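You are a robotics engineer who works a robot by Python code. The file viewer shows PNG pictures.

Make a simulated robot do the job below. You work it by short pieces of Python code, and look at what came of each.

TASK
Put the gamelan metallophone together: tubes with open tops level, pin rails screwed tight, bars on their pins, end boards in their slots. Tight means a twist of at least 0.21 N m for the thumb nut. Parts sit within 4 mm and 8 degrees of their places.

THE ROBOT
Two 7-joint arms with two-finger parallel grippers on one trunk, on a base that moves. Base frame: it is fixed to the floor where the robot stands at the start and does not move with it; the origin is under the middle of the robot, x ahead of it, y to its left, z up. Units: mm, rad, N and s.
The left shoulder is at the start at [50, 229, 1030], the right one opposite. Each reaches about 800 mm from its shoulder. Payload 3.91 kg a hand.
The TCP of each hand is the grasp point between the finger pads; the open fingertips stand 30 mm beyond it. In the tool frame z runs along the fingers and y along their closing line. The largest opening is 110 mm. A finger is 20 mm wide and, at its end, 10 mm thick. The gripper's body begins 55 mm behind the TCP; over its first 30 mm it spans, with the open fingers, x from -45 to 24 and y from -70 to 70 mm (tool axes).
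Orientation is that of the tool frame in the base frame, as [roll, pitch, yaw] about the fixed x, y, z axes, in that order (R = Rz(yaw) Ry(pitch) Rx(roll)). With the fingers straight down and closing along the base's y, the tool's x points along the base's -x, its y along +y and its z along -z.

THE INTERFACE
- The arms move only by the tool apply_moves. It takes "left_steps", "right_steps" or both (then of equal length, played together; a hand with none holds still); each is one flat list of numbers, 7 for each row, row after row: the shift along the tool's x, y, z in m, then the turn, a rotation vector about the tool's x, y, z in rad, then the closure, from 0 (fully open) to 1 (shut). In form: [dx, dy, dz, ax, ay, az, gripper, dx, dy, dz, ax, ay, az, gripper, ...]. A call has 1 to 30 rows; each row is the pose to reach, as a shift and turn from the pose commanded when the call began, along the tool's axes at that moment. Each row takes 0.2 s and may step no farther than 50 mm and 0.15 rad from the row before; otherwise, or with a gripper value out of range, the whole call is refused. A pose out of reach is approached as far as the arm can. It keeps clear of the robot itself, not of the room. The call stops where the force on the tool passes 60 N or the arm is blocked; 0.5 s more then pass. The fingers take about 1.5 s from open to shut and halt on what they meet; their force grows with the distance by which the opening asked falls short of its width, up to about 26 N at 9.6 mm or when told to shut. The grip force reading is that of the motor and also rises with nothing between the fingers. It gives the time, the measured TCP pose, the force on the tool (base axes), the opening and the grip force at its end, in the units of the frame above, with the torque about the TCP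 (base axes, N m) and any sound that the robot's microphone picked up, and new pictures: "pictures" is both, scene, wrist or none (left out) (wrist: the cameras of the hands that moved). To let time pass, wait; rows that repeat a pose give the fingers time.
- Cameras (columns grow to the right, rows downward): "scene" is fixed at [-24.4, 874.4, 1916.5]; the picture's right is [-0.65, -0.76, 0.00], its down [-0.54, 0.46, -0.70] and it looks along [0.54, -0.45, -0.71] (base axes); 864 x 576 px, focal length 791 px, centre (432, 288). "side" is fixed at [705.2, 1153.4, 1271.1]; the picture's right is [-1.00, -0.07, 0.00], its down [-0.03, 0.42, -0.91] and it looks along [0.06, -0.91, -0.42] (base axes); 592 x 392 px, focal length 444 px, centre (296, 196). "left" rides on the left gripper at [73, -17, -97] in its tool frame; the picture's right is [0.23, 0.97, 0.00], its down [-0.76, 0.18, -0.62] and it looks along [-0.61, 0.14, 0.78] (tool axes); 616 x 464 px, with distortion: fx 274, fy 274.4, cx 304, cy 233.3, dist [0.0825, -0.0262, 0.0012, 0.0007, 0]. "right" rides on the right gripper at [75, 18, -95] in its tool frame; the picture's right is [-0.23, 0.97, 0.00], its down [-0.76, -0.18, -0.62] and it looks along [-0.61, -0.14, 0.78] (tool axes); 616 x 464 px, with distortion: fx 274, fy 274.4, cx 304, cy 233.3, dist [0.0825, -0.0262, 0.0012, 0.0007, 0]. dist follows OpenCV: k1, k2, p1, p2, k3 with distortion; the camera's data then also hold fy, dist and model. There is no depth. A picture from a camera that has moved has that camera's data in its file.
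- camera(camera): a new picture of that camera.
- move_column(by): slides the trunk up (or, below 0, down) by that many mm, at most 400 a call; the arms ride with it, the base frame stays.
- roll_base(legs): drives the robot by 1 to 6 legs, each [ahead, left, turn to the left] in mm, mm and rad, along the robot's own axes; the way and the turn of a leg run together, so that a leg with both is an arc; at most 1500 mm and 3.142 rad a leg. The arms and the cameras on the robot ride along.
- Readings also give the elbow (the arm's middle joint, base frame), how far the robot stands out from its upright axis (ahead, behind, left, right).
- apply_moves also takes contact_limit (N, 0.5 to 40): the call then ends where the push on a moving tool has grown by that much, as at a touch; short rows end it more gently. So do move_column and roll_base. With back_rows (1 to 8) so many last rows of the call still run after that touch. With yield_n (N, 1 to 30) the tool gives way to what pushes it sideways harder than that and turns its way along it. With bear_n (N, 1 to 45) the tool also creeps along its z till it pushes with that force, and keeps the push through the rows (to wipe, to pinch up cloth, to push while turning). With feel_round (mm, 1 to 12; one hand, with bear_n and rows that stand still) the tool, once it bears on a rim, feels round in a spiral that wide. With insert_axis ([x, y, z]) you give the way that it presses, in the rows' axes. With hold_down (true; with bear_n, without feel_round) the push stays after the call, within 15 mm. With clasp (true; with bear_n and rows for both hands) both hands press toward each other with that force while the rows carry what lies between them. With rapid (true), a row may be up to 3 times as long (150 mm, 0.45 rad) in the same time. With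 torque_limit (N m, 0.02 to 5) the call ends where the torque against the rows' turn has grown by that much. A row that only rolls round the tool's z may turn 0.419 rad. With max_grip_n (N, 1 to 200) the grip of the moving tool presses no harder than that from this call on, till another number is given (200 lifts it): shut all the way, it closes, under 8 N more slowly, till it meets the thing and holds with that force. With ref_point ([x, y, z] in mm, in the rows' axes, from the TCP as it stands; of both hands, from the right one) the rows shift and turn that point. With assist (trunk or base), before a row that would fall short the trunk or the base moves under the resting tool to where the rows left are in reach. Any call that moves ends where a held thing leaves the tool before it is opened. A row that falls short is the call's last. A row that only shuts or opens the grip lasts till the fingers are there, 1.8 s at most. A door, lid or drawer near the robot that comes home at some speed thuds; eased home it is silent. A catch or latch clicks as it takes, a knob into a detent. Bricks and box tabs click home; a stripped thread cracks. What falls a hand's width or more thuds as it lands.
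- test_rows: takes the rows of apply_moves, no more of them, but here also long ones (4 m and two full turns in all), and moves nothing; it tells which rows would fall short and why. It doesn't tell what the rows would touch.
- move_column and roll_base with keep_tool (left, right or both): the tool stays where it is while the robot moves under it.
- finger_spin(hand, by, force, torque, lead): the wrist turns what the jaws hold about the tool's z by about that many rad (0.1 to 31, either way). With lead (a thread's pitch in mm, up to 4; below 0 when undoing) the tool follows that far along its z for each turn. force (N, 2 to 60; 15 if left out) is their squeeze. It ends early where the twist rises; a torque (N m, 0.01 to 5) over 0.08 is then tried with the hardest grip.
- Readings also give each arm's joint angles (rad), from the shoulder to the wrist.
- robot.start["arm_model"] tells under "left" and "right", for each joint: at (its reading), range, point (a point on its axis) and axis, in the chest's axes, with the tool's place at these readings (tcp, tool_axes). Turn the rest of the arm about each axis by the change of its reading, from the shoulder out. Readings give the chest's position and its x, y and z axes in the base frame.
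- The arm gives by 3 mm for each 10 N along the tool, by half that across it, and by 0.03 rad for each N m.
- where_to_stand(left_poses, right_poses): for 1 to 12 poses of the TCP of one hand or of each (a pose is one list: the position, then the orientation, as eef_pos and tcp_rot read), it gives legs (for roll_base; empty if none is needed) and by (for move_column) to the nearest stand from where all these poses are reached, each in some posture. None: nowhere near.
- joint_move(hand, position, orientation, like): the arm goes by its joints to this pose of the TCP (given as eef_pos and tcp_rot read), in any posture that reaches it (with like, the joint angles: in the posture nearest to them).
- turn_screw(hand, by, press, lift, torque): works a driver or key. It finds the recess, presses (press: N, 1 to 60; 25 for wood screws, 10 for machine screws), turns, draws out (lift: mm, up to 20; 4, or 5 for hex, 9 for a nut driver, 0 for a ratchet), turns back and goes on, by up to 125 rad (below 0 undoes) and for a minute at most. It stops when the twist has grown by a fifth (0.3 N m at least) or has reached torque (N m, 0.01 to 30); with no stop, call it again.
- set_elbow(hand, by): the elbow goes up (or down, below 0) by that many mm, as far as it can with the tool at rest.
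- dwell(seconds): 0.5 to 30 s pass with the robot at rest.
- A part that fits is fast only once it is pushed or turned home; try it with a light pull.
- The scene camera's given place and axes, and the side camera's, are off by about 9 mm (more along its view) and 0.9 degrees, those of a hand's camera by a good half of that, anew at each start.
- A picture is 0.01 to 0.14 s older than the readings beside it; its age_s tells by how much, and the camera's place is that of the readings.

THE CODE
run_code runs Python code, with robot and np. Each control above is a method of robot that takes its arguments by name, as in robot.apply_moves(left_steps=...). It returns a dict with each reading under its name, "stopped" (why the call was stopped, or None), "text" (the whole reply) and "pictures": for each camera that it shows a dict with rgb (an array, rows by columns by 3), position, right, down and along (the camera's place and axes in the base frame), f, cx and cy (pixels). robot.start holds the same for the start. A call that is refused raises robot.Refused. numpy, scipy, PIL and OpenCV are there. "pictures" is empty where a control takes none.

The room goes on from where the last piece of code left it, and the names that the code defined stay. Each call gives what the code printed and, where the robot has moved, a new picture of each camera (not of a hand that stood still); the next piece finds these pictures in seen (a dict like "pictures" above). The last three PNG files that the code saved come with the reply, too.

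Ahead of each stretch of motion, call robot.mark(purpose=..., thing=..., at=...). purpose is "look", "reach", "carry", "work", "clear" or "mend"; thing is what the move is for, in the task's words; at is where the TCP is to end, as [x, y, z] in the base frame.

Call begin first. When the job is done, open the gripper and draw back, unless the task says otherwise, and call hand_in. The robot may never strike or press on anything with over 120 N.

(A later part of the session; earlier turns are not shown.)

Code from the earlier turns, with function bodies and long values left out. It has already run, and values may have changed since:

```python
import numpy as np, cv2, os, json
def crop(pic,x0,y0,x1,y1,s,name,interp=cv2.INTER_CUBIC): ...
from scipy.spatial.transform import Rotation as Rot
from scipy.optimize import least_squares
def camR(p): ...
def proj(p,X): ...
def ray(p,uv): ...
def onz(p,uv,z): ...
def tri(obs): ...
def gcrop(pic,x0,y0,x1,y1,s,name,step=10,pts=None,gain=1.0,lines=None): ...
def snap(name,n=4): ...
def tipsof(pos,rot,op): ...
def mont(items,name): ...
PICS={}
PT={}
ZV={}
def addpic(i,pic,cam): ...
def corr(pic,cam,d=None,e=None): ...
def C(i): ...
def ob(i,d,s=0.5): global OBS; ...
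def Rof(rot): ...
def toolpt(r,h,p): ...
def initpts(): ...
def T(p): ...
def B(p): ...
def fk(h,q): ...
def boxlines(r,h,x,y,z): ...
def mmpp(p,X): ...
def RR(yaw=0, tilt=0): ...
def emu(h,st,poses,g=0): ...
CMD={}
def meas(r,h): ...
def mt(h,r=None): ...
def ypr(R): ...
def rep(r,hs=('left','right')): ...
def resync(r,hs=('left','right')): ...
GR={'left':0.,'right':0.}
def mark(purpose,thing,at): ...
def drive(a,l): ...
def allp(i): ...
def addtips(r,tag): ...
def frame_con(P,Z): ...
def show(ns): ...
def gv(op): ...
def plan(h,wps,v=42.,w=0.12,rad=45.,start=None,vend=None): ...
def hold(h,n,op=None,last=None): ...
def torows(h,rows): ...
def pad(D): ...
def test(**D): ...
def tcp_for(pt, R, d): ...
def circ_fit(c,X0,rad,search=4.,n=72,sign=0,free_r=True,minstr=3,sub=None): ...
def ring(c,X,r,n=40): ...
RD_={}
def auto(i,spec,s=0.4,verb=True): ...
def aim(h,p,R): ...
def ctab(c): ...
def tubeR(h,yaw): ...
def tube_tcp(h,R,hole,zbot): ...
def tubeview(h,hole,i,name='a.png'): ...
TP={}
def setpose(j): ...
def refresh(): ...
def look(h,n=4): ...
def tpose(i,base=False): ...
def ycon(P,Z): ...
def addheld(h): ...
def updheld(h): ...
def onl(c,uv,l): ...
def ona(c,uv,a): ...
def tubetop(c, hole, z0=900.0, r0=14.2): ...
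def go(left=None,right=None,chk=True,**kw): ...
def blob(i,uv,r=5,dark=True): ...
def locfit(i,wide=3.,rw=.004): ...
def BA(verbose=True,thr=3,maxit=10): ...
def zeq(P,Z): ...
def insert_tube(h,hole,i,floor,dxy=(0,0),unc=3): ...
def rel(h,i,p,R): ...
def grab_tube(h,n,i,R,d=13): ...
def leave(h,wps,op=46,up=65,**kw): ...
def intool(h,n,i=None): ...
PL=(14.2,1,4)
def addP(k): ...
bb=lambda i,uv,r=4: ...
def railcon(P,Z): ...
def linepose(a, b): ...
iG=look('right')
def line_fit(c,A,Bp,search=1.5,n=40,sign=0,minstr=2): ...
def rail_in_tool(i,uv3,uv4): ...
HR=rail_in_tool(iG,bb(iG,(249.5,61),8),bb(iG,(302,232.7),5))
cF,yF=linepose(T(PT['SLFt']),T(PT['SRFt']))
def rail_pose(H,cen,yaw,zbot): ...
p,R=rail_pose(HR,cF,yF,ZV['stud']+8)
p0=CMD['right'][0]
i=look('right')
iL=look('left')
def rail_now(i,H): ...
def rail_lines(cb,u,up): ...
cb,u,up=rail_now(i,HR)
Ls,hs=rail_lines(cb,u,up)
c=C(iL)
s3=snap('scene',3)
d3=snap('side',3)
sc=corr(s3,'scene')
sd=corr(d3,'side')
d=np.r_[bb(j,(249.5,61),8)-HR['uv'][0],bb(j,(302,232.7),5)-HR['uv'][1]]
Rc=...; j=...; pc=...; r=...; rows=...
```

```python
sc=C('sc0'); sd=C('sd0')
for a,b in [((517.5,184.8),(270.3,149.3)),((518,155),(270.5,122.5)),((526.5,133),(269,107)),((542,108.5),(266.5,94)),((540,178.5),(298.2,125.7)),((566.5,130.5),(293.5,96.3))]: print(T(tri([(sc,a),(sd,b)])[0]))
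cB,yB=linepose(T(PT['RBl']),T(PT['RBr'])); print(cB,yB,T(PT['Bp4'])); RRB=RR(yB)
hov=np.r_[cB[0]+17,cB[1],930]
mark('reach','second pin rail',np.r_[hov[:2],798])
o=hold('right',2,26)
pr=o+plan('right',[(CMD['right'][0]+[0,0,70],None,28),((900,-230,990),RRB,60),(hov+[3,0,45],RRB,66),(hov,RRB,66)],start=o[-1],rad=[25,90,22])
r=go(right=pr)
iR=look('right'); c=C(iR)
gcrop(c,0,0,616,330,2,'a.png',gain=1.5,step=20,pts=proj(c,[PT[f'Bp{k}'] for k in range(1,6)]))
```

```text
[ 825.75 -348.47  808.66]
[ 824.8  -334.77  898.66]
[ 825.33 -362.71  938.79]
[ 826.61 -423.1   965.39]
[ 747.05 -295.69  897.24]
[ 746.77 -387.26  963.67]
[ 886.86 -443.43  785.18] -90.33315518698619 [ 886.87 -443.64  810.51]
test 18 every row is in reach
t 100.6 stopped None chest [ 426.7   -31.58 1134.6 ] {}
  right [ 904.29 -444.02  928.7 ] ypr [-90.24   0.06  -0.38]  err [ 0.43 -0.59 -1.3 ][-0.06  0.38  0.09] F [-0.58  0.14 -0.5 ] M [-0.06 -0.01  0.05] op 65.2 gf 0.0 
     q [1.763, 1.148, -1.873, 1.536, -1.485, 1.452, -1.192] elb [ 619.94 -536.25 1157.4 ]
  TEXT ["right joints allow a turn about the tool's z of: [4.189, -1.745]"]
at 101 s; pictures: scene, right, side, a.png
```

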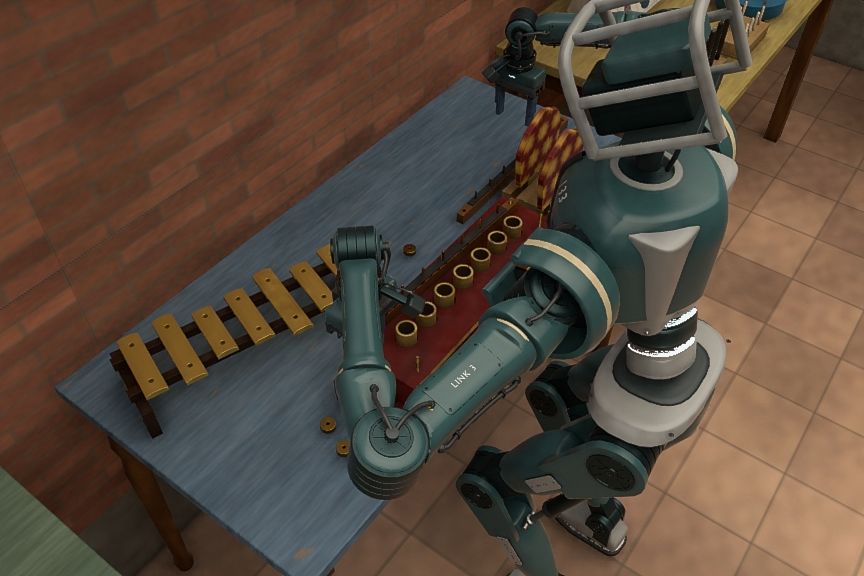

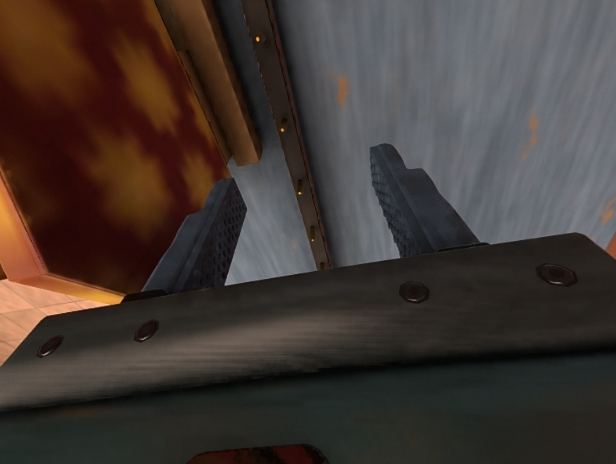

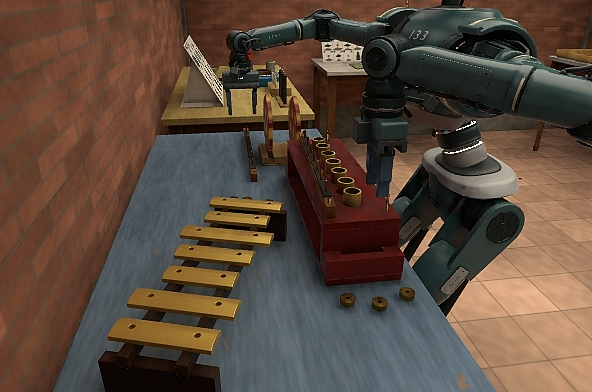

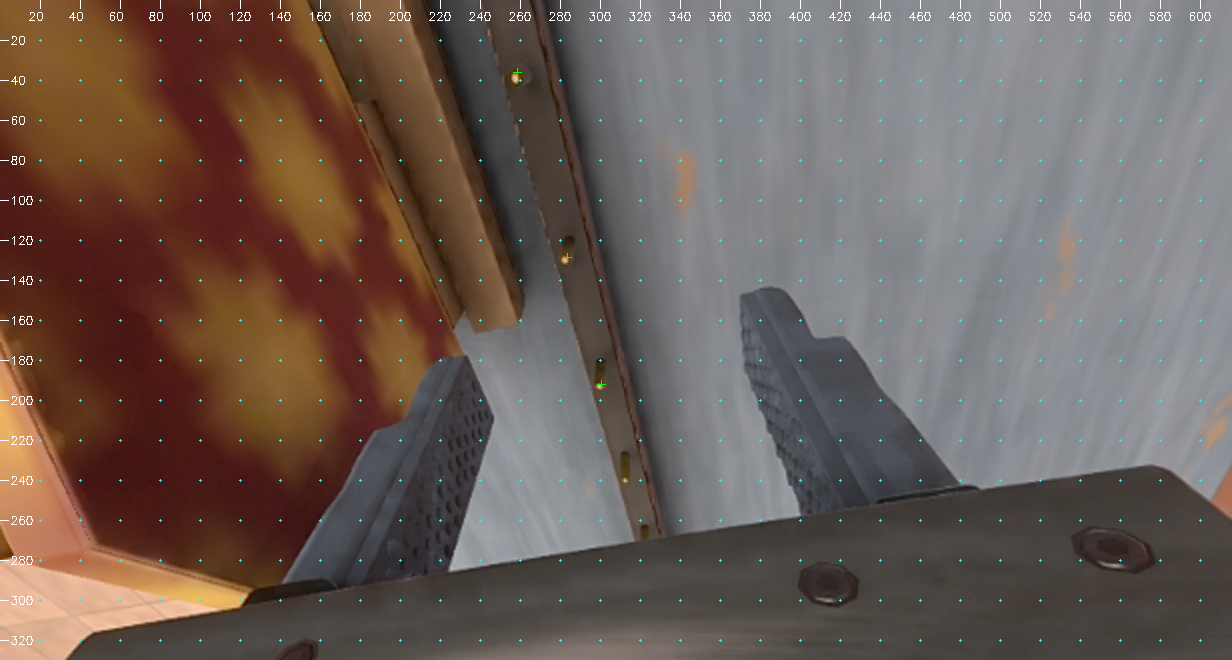

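```python
ob(iR,dict(Bp3=bb(iR,(257.7,38.7),4),Bp4=bb(iR,(282.5,129.7),3),Bp5=bb(iR,(299.7,193),3)),.5); BA(False)
c=C(iR); v=T(onz(c,(47,274),938.8)); print('board face',v,'rack',T(onz(c,[(257,161),(205,0)],788)),'tcp',tpose(iR)[0],T(PT['Bp4']))
assert v[0]<836
cB,yB=linepose(T(PT['RBl']),T(PT['RBr'])); RRB=RR(yB)
p,Rc=rel('right',iR,np.r_[T(PT['Bp4'])[:2]+[16,0],ZV['rail']-22+35.5],RRB)
pr=plan('right',[(p,Rc,66)],v=24); r=go(right=pr)
j=look('right',2); print(T(onz(C(j),[bb(j,(200,70),10)],810)))
```

```text
board face [ 791.55 -442.76  938.8 ] rack [[ 853.24 -471.8   788.  ]
 [ 857.64 -362.93  788.  ]] tcp [ 904.42 -443.53  929.31] [ 886.7  -443.72  810.46]
test 8 every row is in reach
t 102.7 stopped None chest [ 426.7   -31.58 1134.5 ] {}
  right [ 903.62 -442.52  798.8 ] ypr [-90.24  -0.11  -0.26]  err [ 1.48  1.1  -0.57][0.13 0.58 0.19] F [ 0.33  0.54 -0.3 ] M [-0.02 -0.01  0.  ] op 65.2 gf 0.0 
     q [1.484, 1.073, -1.916, 1.431, -1.55, 1.152, -1.203] elb [ 641.85 -521.66 1113.8 ]
  TEXT ["right joints allow a turn about the tool's z of: [4.189, -1.745]"]
[ 887.95 -387.08  810.  ]
at 103 s; pictures: scene, right, side
```

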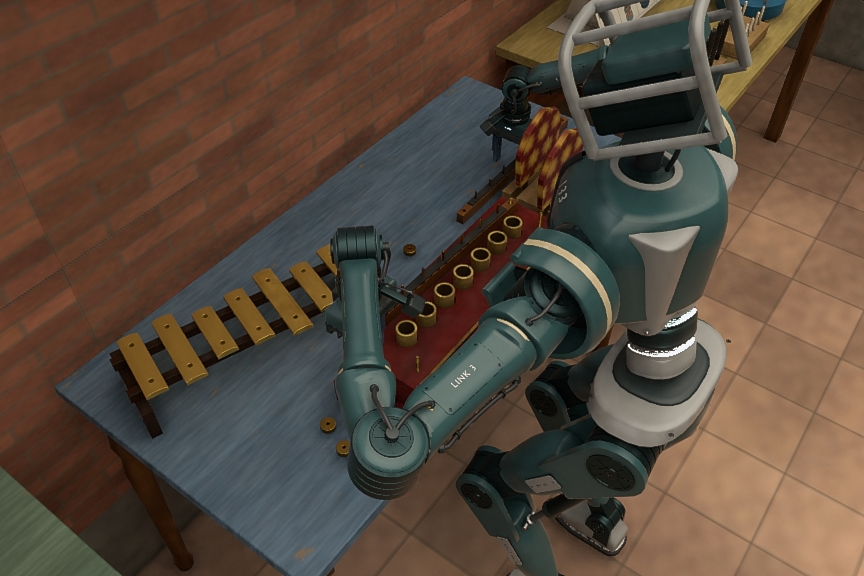

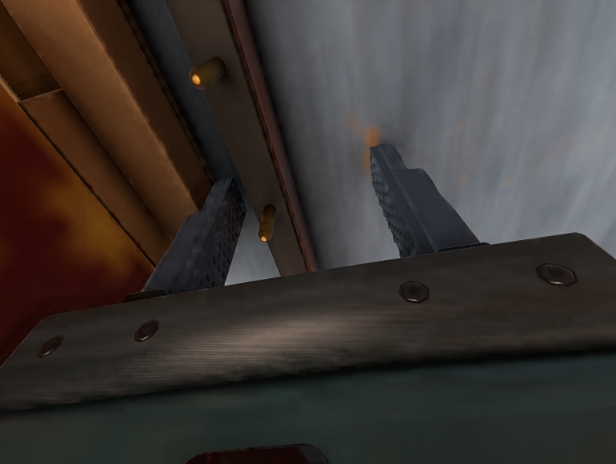

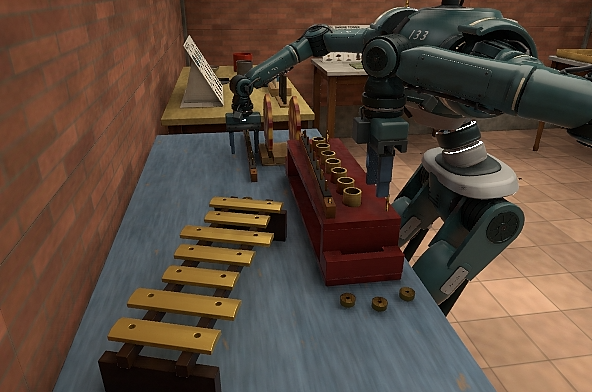

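```python
r=go(right=hold('right',1,0))
iG=look('right'); c=C(iG)
HR=rail_in_tool(iG,bb(iG,(249.5,61),9),bb(iG,(302,232.7),6)); print(HR)
gcrop(c,150,0,450,300,3,'a.png',gain=1.5,step=20,pts=HR['uv'])
```

```text
test 1 every row is in reach
t 103.6 stopped None chest [ 426.8  -31.6 1134.5] {}
  right [ 903.61 -442.11  798.8 ] ypr [-90.18   0.11   0.15]  err [ 1.47  1.51 -0.57][-0.1   0.16  0.24] F [ 0.55  0.59 -0.4 ] M [-0.03  0.01  0.1 ] op 17.8 gf 26.1 
     q [1.484, 1.077, -1.916, 1.442, -1.562, 1.145, -1.196] elb [ 641.33 -520.82 1112.9 ]
  TEXT ["right joints allow a turn about the tool's z of: [4.189, -1.745]"]
pin z 809.9721962206694 yaw by pins -90.0147942719538
edge yaw -90.19855421119682 29 8.592539755131163
tool yaw [-90.17   0.1    0.14]
{'c': array([-0.3 , -0.22, 36.16]), 'u': array([ 1., -0., -0.]), 'up': array([-0.,  0., -1.]), 'uv': (array([251.46,  65.54]), array([302.25, 232.26]))}
at 104 s; pictures: scene, right, side, a.png
```

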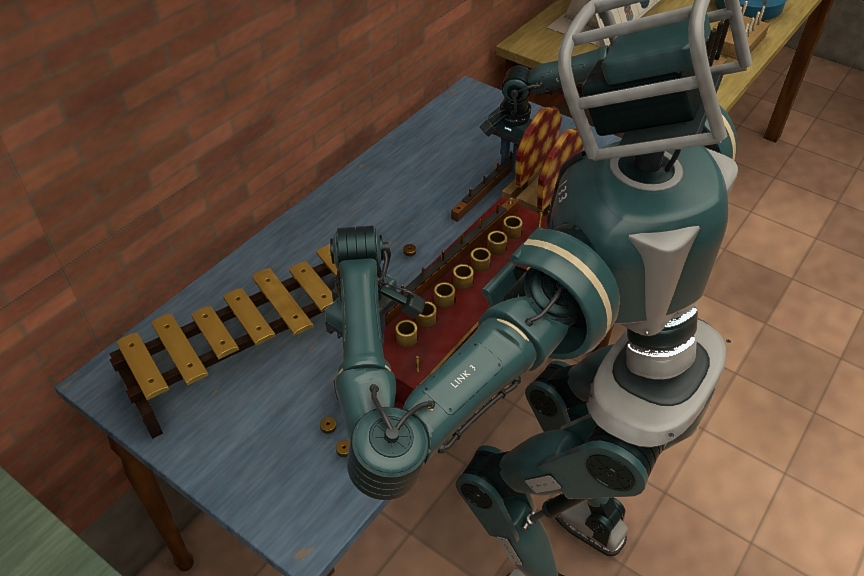

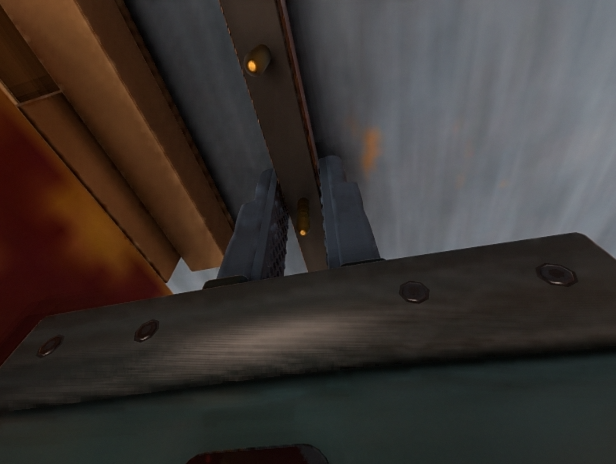

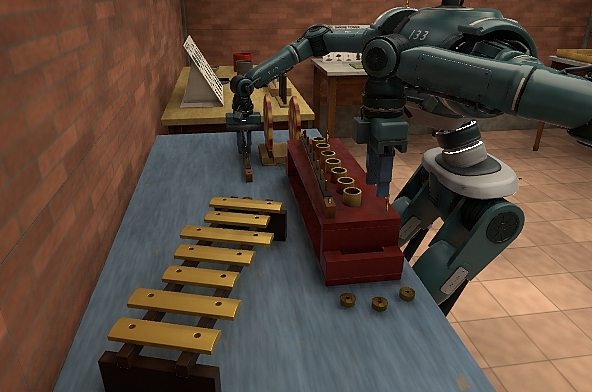

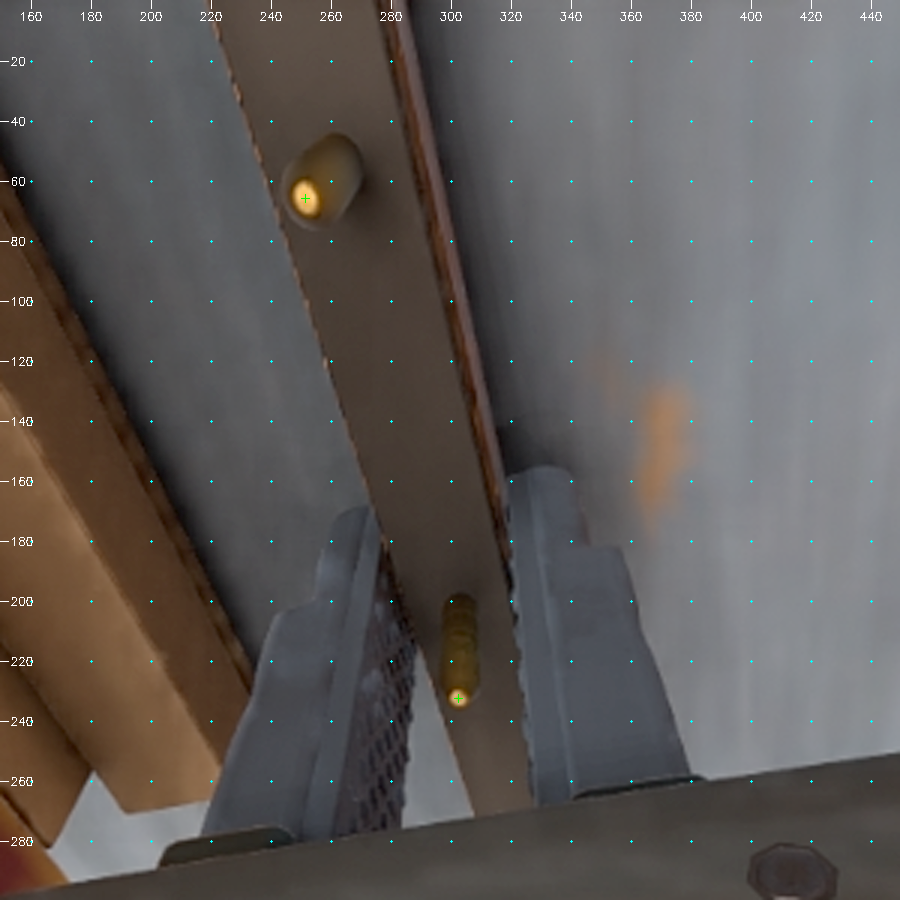

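```python
HR['u']=np.array([1.,0.001,HR['u'][2]]); HR['u']/=np.linalg.norm(HR['u'])
cN,yN=linepose(T(PT['SLNt']),T(PT['SRNt'])); print(cN,yN)
p,R=rail_pose(HR,cN,yN,ZV['stud']+11); p0=CMD['right'][0]
mark('carry','second pin rail',rail_pose(HR,cN,yN,ZV['top']+4)[0])
r=go(right=plan('right',[(p0+[4,10,198],None),((880,-15,998),None),(p+[2,-6,32],R),(p-[2,0.5,0],R)],rad=[70,80,22],v=38))
i=look('right'); iL=look('left')
print(bb(i,HR['uv'][0],9)-HR['uv'][0],bb(i,HR['uv'][1],6)-HR['uv'][1])
auto(i,dict(P3=PL,P4=PL,P5=PL,P2=PL))
auto(iL,dict(P1=PL,P2=PL,N1=(13.6,0,3),N2=(13.6,0,3),N3=(13.6,0,3)))
BA(False); print(tpose(i)[0]-T(TP[i][0]),ypr(tpose(i)[1]),tpose(iL)[0]-T(TP[iL][0]))
cb,u,up=rail_now(i,HR); print('left end',cb+u*212.2-T(PT['SLNt']),'right end',cb-u*212.2-T(PT['SRNt']))
def rail_lines(cb,u,up):
    n=np.cross(up,u); L=[]; c=[cb+u*a*226.5+n*b*9+up*z for a in(-1,1) for b in(-1,1) for z in(-4,22)]
    for a,b in [(0,1),(2,3),(4,5),(6,7),(0,2),(1,3),(4,6),(5,7),(0,4),(1,5),(2,6),(3,7)]: L.append(B(c[a]+np.outer(np.linspace(0,1,30),c[b]-c[a])))
    return L,[B(cb+u*a*212.2+up*22) for a in(1,-1)]
Ls,hs=rail_lines(cb,u,up); c=C(iL); s3=snap('scene',3); d3=snap('side',3); sc=corr(s3,'scene'); sd=corr(d3,'side')
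Lv=[proj(c,l[(l-c['position'])@c['along']>30]) for l in Ls if ((l-c['position'])@c['along']>30).sum()>1]
mont([(c,100,0,250,80,4,dict(gain=1.5)),(c,100,0,250,80,4,dict(gain=1.5,lines=Lv,pts=proj(c,[hs[0],PT['SLNt']])))],'a.png')
mont([(sc,515,180,560,230,12,dict(gain=1.7)),(sc,515,180,560,230,12,dict(gain=1.7,lines=[proj(sc,l) for l in Ls],pts=proj(sc,[hs[1],PT['SRNt']])))],'b.png')
mont([(sd,365,160,410,215,12,dict(gain=1.7)),(sd,365,160,410,215,12,dict(gain=1.7,lines=[proj(sd,l) for l in Ls],pts=proj(sd,[hs[0],PT['SLNt']])))],'c.png')
```

```text
[672.53  23.88 914.93] -87.13930983180282
test 23 every row is in reach
t 108.6 stopped None chest [ 426.93  -29.78 1135.5 ] {}
  right [670.24  23.86 961.3 ] ypr [-87.09  -0.06  -0.21]  err [-0.39  0.12 -0.78][ 0.14  0.36 -0.01] F [-0.05 -0.19 -2.  ] M [-0.01  0.    0.02] op 17.3 gf 26.4 
     q [1.857, 0.035, -1.707, 2.077, -1.374, 1.325, 0.38] elb [ 774.44 -248.34 1219.8 ]
  TEXT ["right joints allow a turn about the tool's z of: [3.316, -3.316]"]
[-0.02 -0.03] [ 0.18 -0.14]
  R34 P3 [-1.38  0.29] r 14.25 n 40
  R34 P4 [-1.34  0.93] r 14.23 n 72
  R34 P5 [-1.21  1.4 ] r 14.15 n 55
  R34 P2 failed None
  L35 P1 [ 1.6  -0.15] r 14.27 n 72
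  L35 P2 [ 1.56 -0.16] r 14.25 n 50
  L35 N1 [ 1.65 -0.18] r 13.60 n 66
  L35 N2 [ 1.77 -0.31] r 13.30 n 62
  L35 N3 [ 1.84 -0.17] r 13.26 n 70
[ 0.94 -0.23  1.13] [-87.08  -0.14  -0.16] [-1.37  0.13 -0.02]
left end [-1.57 -0.14 12.34] right end [-1.5  -0.24 10.62]
at 109 s; pictures: scene, right, side, a.png, b.png, c.png
```

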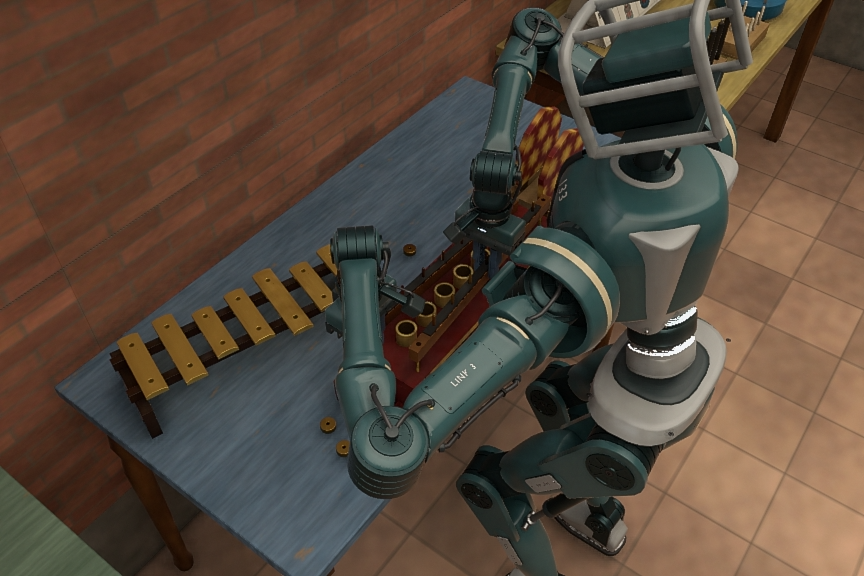

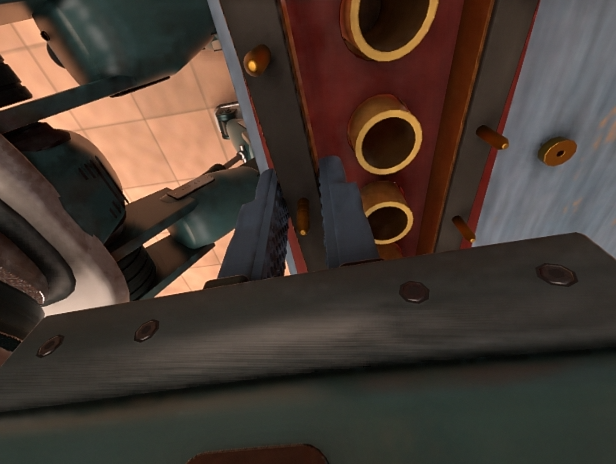

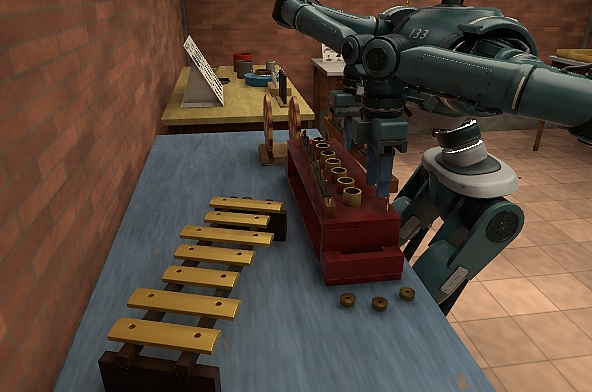

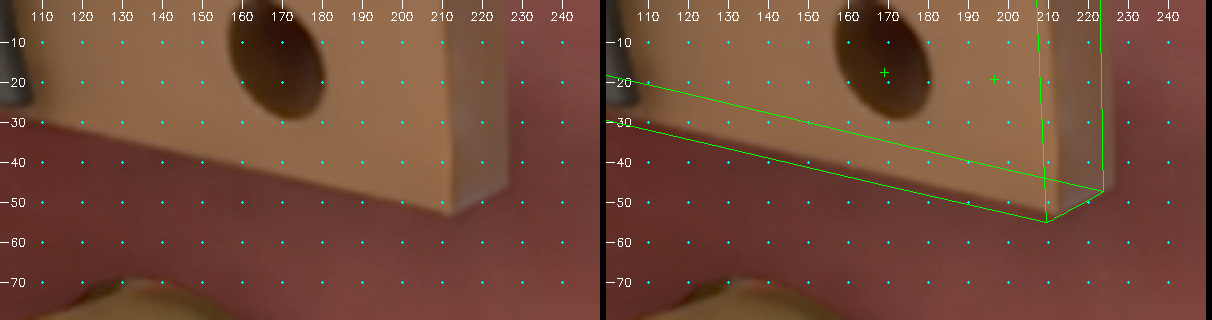

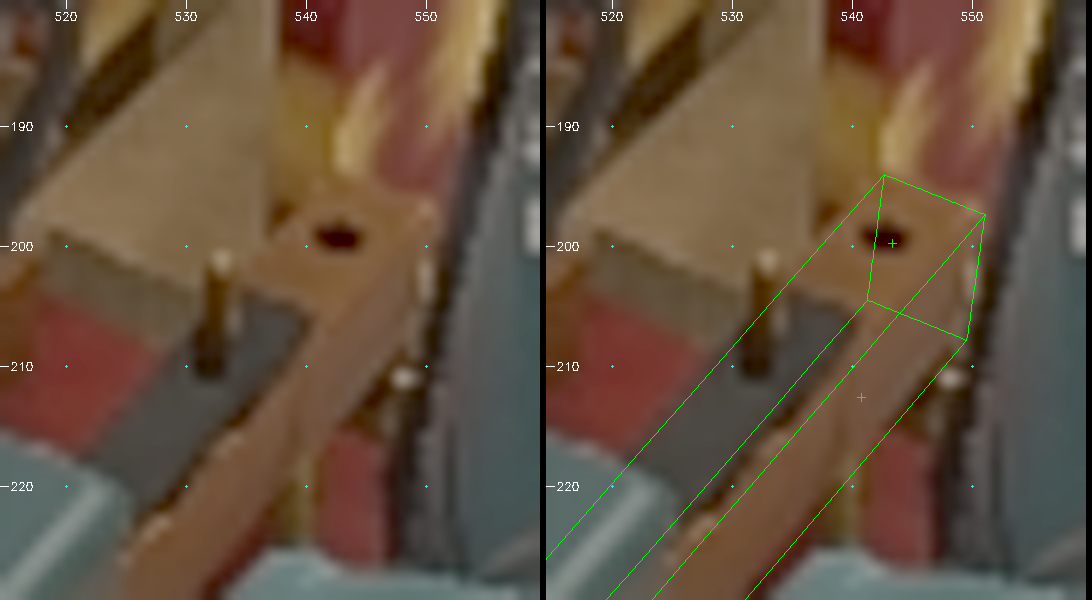

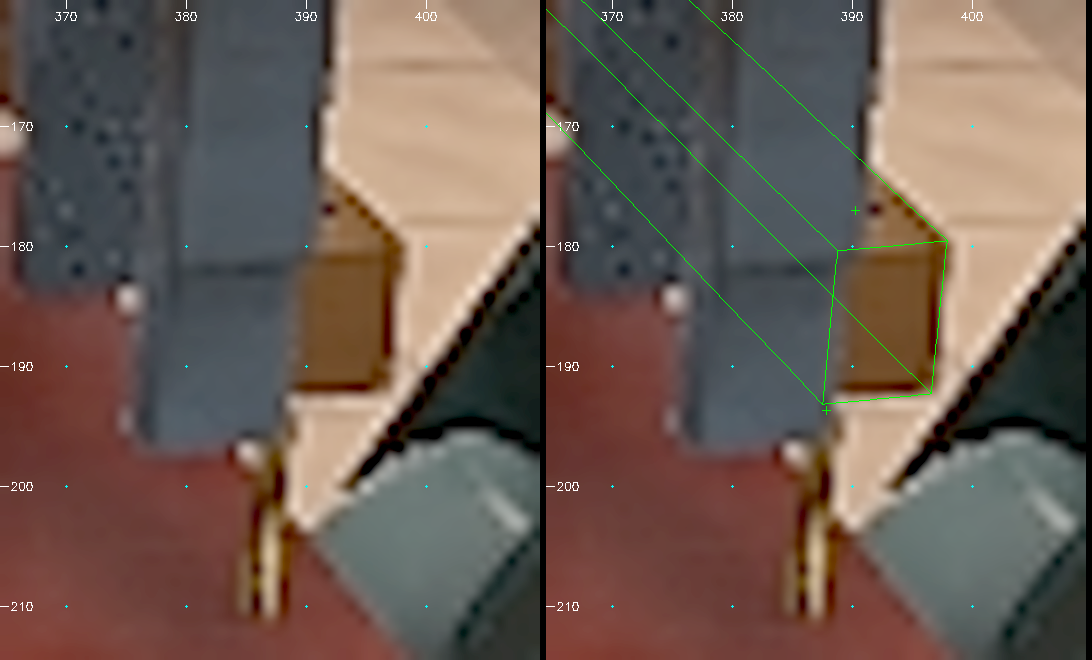

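```python
pc,Rc=CMD['right']; Rn=Rot.from_rotvec(np.radians([-.2,0,-.2])).as_matrix()@Rc
r=go(right=[(pc+[1.0,0,-1.5],Rn,1.),(pc+[1.4,0,-3.5],Rn,1.)])
i=look('right'); iL=look('left')
auto(i,dict(P3=PL,P4=PL,P5=PL),verb=False); auto(iL,dict(P1=PL,P2=PL,N1=(13.6,0,3),N2=(13.6,0,3),N3=(13.6,0,3)),verb=False); BA(False)
cb,u,up=rail_now(i,HR); print('left end',cb+u*212.2-T(PT['SLNt']),'right end',cb-u*212.2-T(PT['SRNt']))
Ls,hs=rail_lines(cb,u,up)
f=circ_fit(C(iL),hs[0],4.1,sign=1,search=2); print('left hole seen',T(f['X'])-T(PT['SLNt']),f['r'],f['n'])
s3=snap('scene',3); PICS['tmp']=(s3,'scene'); uv=blob('tmp',proj(corr(s3,'scene'),hs[1])[0],4); print('right hole seen',T(onz(corr(s3,'scene'),uv,hs[1][2]))-T(PT['SRNt']))
```

```text
test 2 every row is in reach
t 109.4 stopped None chest [ 426.93  -29.78 1135.5 ] {}
  right [672.86  23.64 959.7 ] ypr [-87.09  -0.06  -0.21]  err [ 0.83 -0.1   1.12][0.34 0.36 0.19] F [ 0.04  0.61 -2.  ] M [ 0.01 -0.01  0.  ] op 17.3 gf 26.0 
     q [1.85, 0.035, -1.716, 2.072, -1.382, 1.321, 0.374] elb [ 775.76 -249.28 1218.6 ]
  TEXT ["right joints allow a turn about the tool's z of: [3.316, -3.316]"]
left end [0.21 0.26 8.93] right end [0.65 0.16 7.61]
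left hole seen [-0.44  0.09 30.93] 4.278720706424103 72
right hole seen [ 1.61  1.   29.61]
at 109 s; pictures: scene, right, side
```

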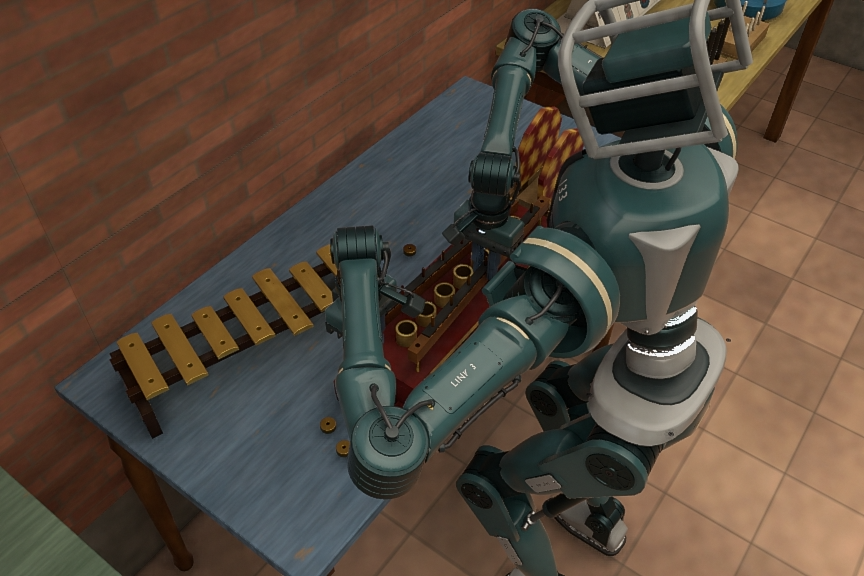

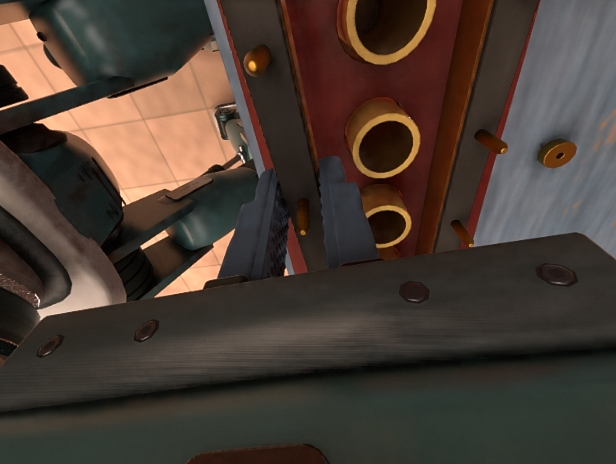

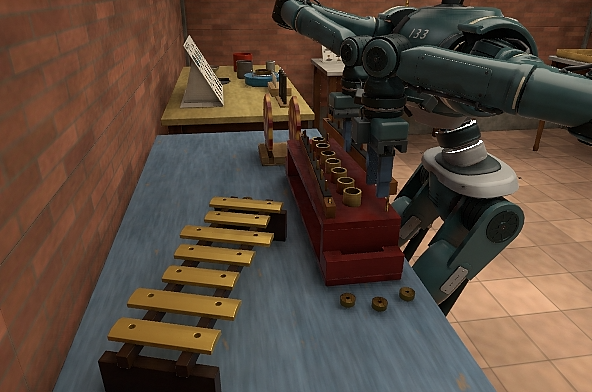

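```python
pc,Rc=CMD['right']; pc=pc+[-.5,-.2,0]; Rc=Rot.from_rotvec(np.radians([0,0,-.2])).as_matrix()@Rc
rows=[(pc+[0,0,-z],Rc,1.) for z in (1.5,3,4.5,6,7.5,9,11,14)]
r=go(right=rows,contact_limit=3)
j=look('right',2); d=np.r_[bb(j,HR['uv'][0],9)-HR['uv'][0],bb(j,HR['uv'][1],6)-HR['uv'][1]]; print(d)
if not r['stopped'] and np.abs(d).max()<1.2:
    pc,Rc=CMD['right']
    rows=[(pc+[0,0,-z],Rc,1.) for z in (10,19,22,24,25.5,27,28.5,30,31.5,33)]
    r=go(right=rows,contact_limit=4)
    j=look('right',2); print(np.r_[bb(j,HR['uv'][0],9)-HR['uv'][0],bb(j,HR['uv'][1],6)-HR['uv'][1]], rail_now(j,HR))
iL=look('left'); gcrop(C(iL),100,0,420,260,3,'a.png',gain=1.5,step=20)
```

```text
test 8 every row is in reach
t 111.3 stopped None chest [ 426.93  -29.78 1135.5 ] {}
  right [673.96  25.23 945.1 ] ypr [-87.49   0.29   0.03]  err [2.43 1.69 0.52][ 0.01  0.1  -0.01] F [ 0.29  0.34 -1.7 ] M [ 0.01 -0.01  0.02] op 17.3 gf 26.6 
     q [1.833, 0.021, -1.747, 2.072, -1.415, 1.306, 0.396] elb [ 777.24 -244.39 1212.9 ]
  TEXT ["right joints allow a turn about the tool's z of: [3.316, -3.316]"]
[ 0.25 -0.09  0.31  0.03]
test 10 every row is in reach
t 113.8 stopped stopped in row 8 (right hand): the force on the tool changed by as much as was asked; the commanded pose now lies on the row's line, as far along as the tool got chest [ 426.81  -29.85 1135.5 ] {}
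  right [673.74  23.02 919.4 ] ypr [-87.49   0.11   0.15]  err [ 2.21 -0.52  0.  ][ 0.18 -0.01 -0.01] F [0.29 0.34 1.2 ] M [0.12 0.02 0.01] op 17.3 gf 26.3 
     q [1.791, 0.007, -1.806, 2.07, -1.485, 1.265, 0.414] elb [ 778.98 -241.41 1196.9 ]
  TEXT ["right joints allow a turn about the tool's z of: [2.618, -3.316]"]
[-0.32  0.34  0.2  -0.06] (array([672.58,  22.66, 883.19]), array([-0.04,  1.  , -0.  ]), array([-0.,  0.,  1.]))
at 114 s; pictures: scene, right, side, a.png
```

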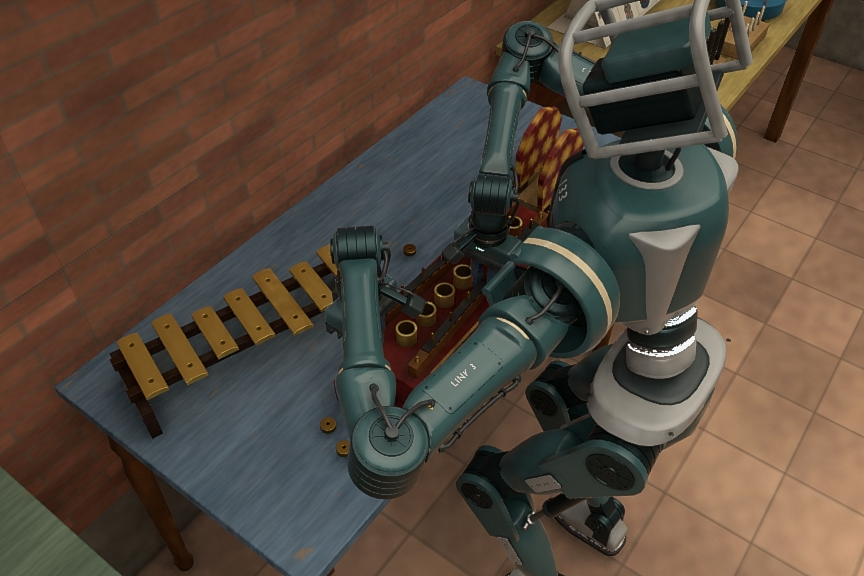

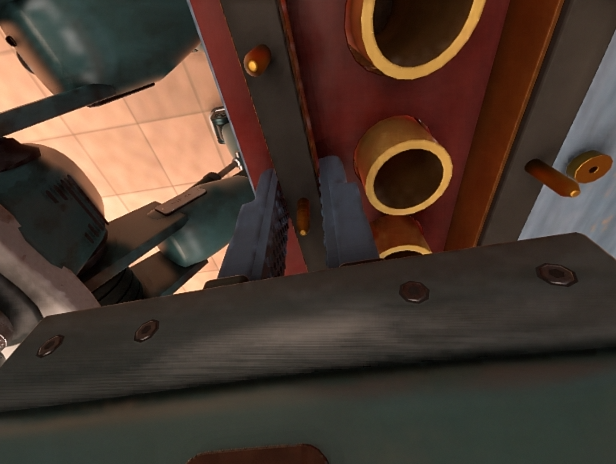

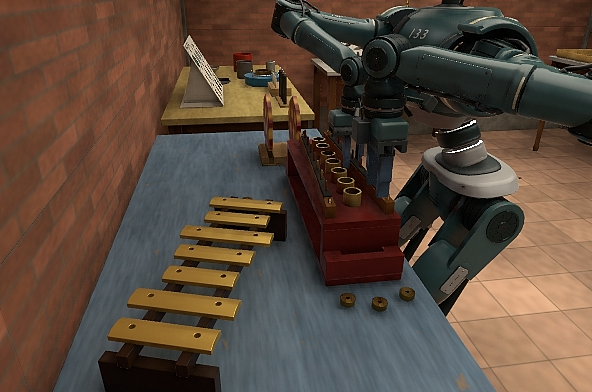

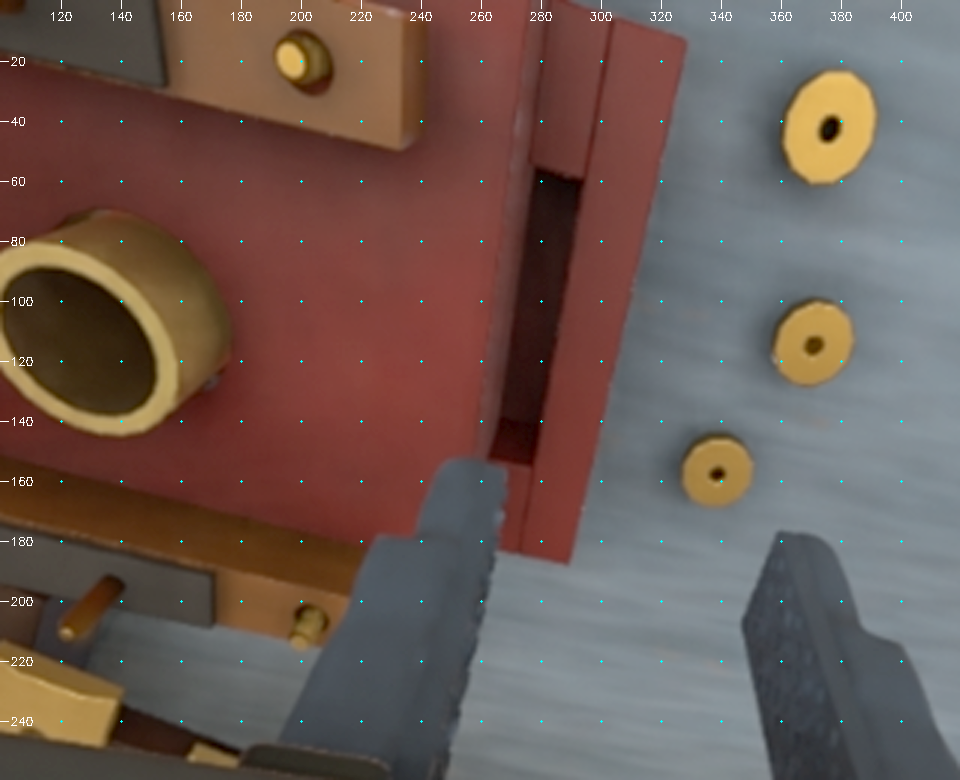

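```python
print(list(RD_))
mont([(C('R19'),260,85,345,150,6,dict(gain=1.5)),(C('R20'),260,85,345,150,6,dict(gain=1.5))],'a.png')
c=C('L17'); 
mont([(c,85,60,235,180,5,dict(gain=1.5)),(C(j),555,135,616,200,8,dict(gain=1.7))],'b.png')
c=C(iL); auto(iL,dict(P1=PL,N1=(13.6,0,3),N2=(13.6,0,3),N3=(13.6,0,3),SLNt=(2.,-1,3)),verb=False); BA(False); c=C(iL)
print(T(onz(c,(233.5,49.5),905)),T(onz(c,(233.5,49.5),901)),T(onz(c,(241,43),ZV['top'])),T(onz(c,[(155,28.5),(171.5,208)],908)))
print('slot',T(onz(c,[(277.7,54.7),(293.7,59.3),(276.5,154.5),(262.5,152.5),(328.5,13.5),(289.7,187.5)],ZV['slot'])))
gcrop(c,180,0,260,70,10,'c.png',gain=1.4)
```

```text
['L2', 'R3', 'L4', 'R5', 'L6', 'L0', 'R0', 'L1', 'R1', 'L7', 'L8', 'R9', 'L10', 'L11', 'R12', 'R13', 'L14', 'L15', 'R16', 'L17', 'R18', 'R19', 'R20', 'R21', 'L22', 'R23', 'R24', 'R25', 'R26', 'R27', 'L28', 'R29', 'R30', 'R31', 'R32', 'R33', 'R34', 'L35', 'R36', 'L37', 'R38', 'R39', 'L40']
[670.92 251.61 905.  ] [671.5  250.89 901.  ] [670.39 251.15 878.97] [[671.32 213.62 908.  ]
 [781.52 212.94 908.  ]]
slot [[678.64 270.6  817.75]
 [678.69 283.77 817.75]
 [760.46 282.79 817.75]
 [761.63 268.79 817.75]
 [645.58 303.39 817.75]
 [794.23 302.96 817.75]]
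at 114 s; pictures: a.png, b.png, c.png
```

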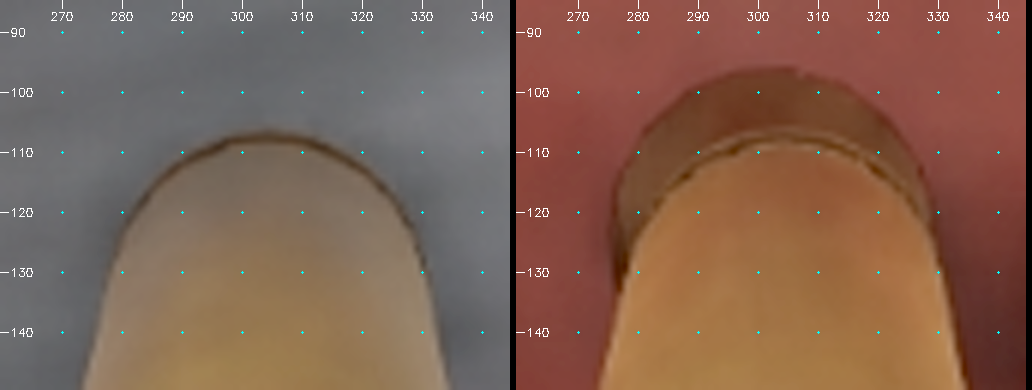

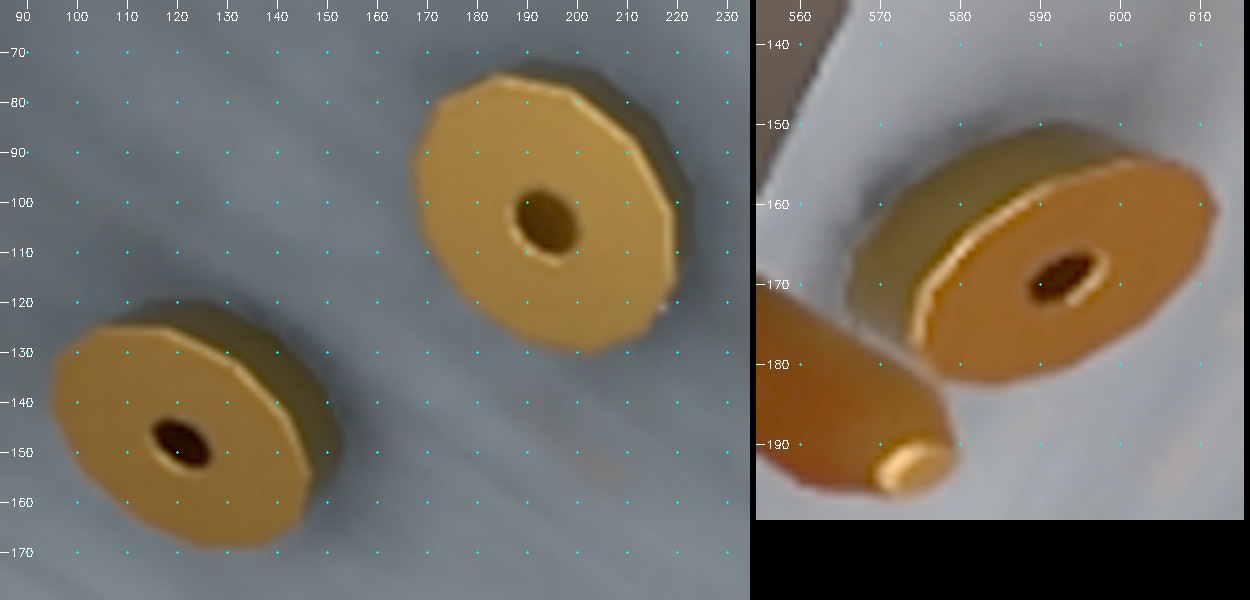

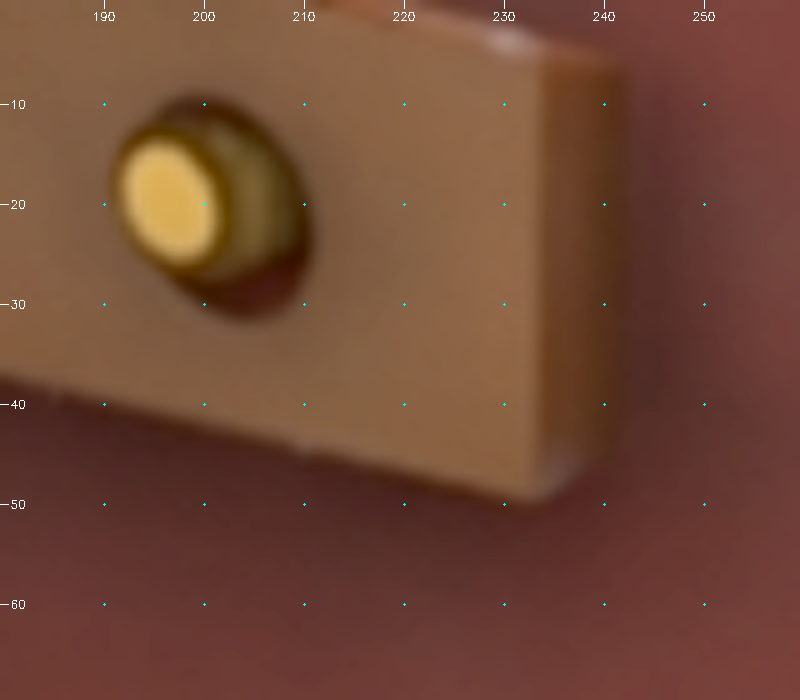

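```python
auto('L17',dict(N1=(13.4,0,3),N2=(13.4,0,3)),verb=True); BA(False); c=C('L17')
for uv in [(153.5,147),(146,132),(135,123),(122,119.5)]:
    print([round(float(np.linalg.norm((onz(c,uv,z)-PT['N1'])[:2])),1) for z in (766,764,762,760)])
for uv in [(147,152),(140,139),(127,128)]: print(np.linalg.norm((onz(c,uv,ZV['nut'])-PT['N1'])[:2]))
print(ZV); show(['N1','N2','N3','N4','SLFt','SLNt','SRFt','SRNt'])
def tst(h,poses): return test(**{h:[(np.array(p,float),R,GR[h]) for p,R in poses]})
for y in (-30,20): tst('right',[((672,23,990),RR(-87)),((900,-75,950),RR(-30)),((918,-75,797),RR(-30)),((900,-75,990),RR(-30)),((662,235,970),RR(y)),((662,235,938),RR(y))])
tst('left',[((766,355,900),RR(10)),((766,355,797),RR(10)),((766,355,990),RR(10)),((776,235,970),RR(10)),((776,235,938),RR(10))])
tst('left',[((700,300,990),RR(10)),((683,-188,970),RR(10)),((683,-188,938),RR(10))])
tst('left',[((700,300,990),RR(10)),((753,-188,970),RR(10)),((753,-188,938),RR(10))])
tst('left',[((700,350,990),RR(10)),((655,354,900),RR(30)),((655,354,797),RR(30))])
tst('left',[((662,235,970),RR(10)),((662,235,938),RR(10))])
```

```text
L17 N1 [-0.55  0.85] r 13.68 n 70
  L17 N2 [-0.31  0.86] r 13.64 n 69
[14.5, 13.6, 12.8, 12.0]
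[14.9, 13.6, 12.2, 10.9]
[14.9, 13.7, 12.5, 11.4]
[14.1, 13.3, 12.7, 12.2]
14.358795420842506
14.32591404386004
14.551763326122508
{'slot': np.float64(817.7262202427464), 'nut': np.float64(774.7193150867938), 'top': np.float64(878.9534853157768), 'stud': np.float64(914.9494804751537), 'bar': np.float64(860.7097610207423), 'table': np.float64(763.2639509093289), 'rail': np.float64(785.2285536858813), 'ptop': np.float64(905.2034641468787), 'pin': np.float64(810.4947964172408), 'felt': np.float64(789.1106309524082)}
N1 [766.27 354.69 774.71] | N2 [713.63 373.54 774.66] | N3 [655.44 354.48 774.72] | N4 [917.51 -74.34 774.79] | SLFt [776.73 235.3  914.91] | SLNt [662.03 235.8  914.99] | SRFt [ 752.3  -188.32  914.96] | SRNt [ 683.07 -187.98  914.94] | 
test 6 right hand would fall short: row 5, 6 (row 5: joint 2 at its end (1 is at the shoulder); short by 69.0 mm and 0.0 rad; no clear posture reaches the last pose from here; it does with the base 0.0 mm ahead and 100.0 to the left; it does with the tool turned by [0.454, 0.244, 0.0] rad about the base axes; with assist the robot looks for a place from which the rows are in reach)
test 6 right hand would fall short: row 5, 6 (row 5: joint 2 at its end (1 is at the shoulder); short by 69.0 mm and 0.157 rad; no clear posture reaches the last pose from here; it does with the base 0.0 mm ahead and 100.0 to the left; it does with the tool turned by [0.436, 0.297, 0.0] rad about the base axes; with assist the robot looks for a place from which the rows are in reach)
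test 5 every row is in reach
test 3 left hand would fall short: row 2, 3 (row 2: the arm would meet the other arm; short by 312.0 mm and 0.0 rad; the last pose is in reach with the trunk moved by -350.0 mm; with assist the robot looks for a place from which the rows are in reach)
test 3 left hand would fall short: row 2, 3 (row 2: the arm would meet the other arm; short by 294.0 mm and 0.0 rad; the last pose is in reach with the trunk moved by 100.0 mm; with assist the robot looks for a place from which the rows are in reach)
test 3 every row is in reach
test 2 left hand would fall short: row 1, 2 (row 1: joint 4 at its end (1 is at the shoulder); short by 45.0 mm and 0.087 rad; the last pose is in reach with the trunk moved by -150.0 mm; with assist the robot looks for a place from which the rows are in reach)
at 114 s; pictures: scene, side
```

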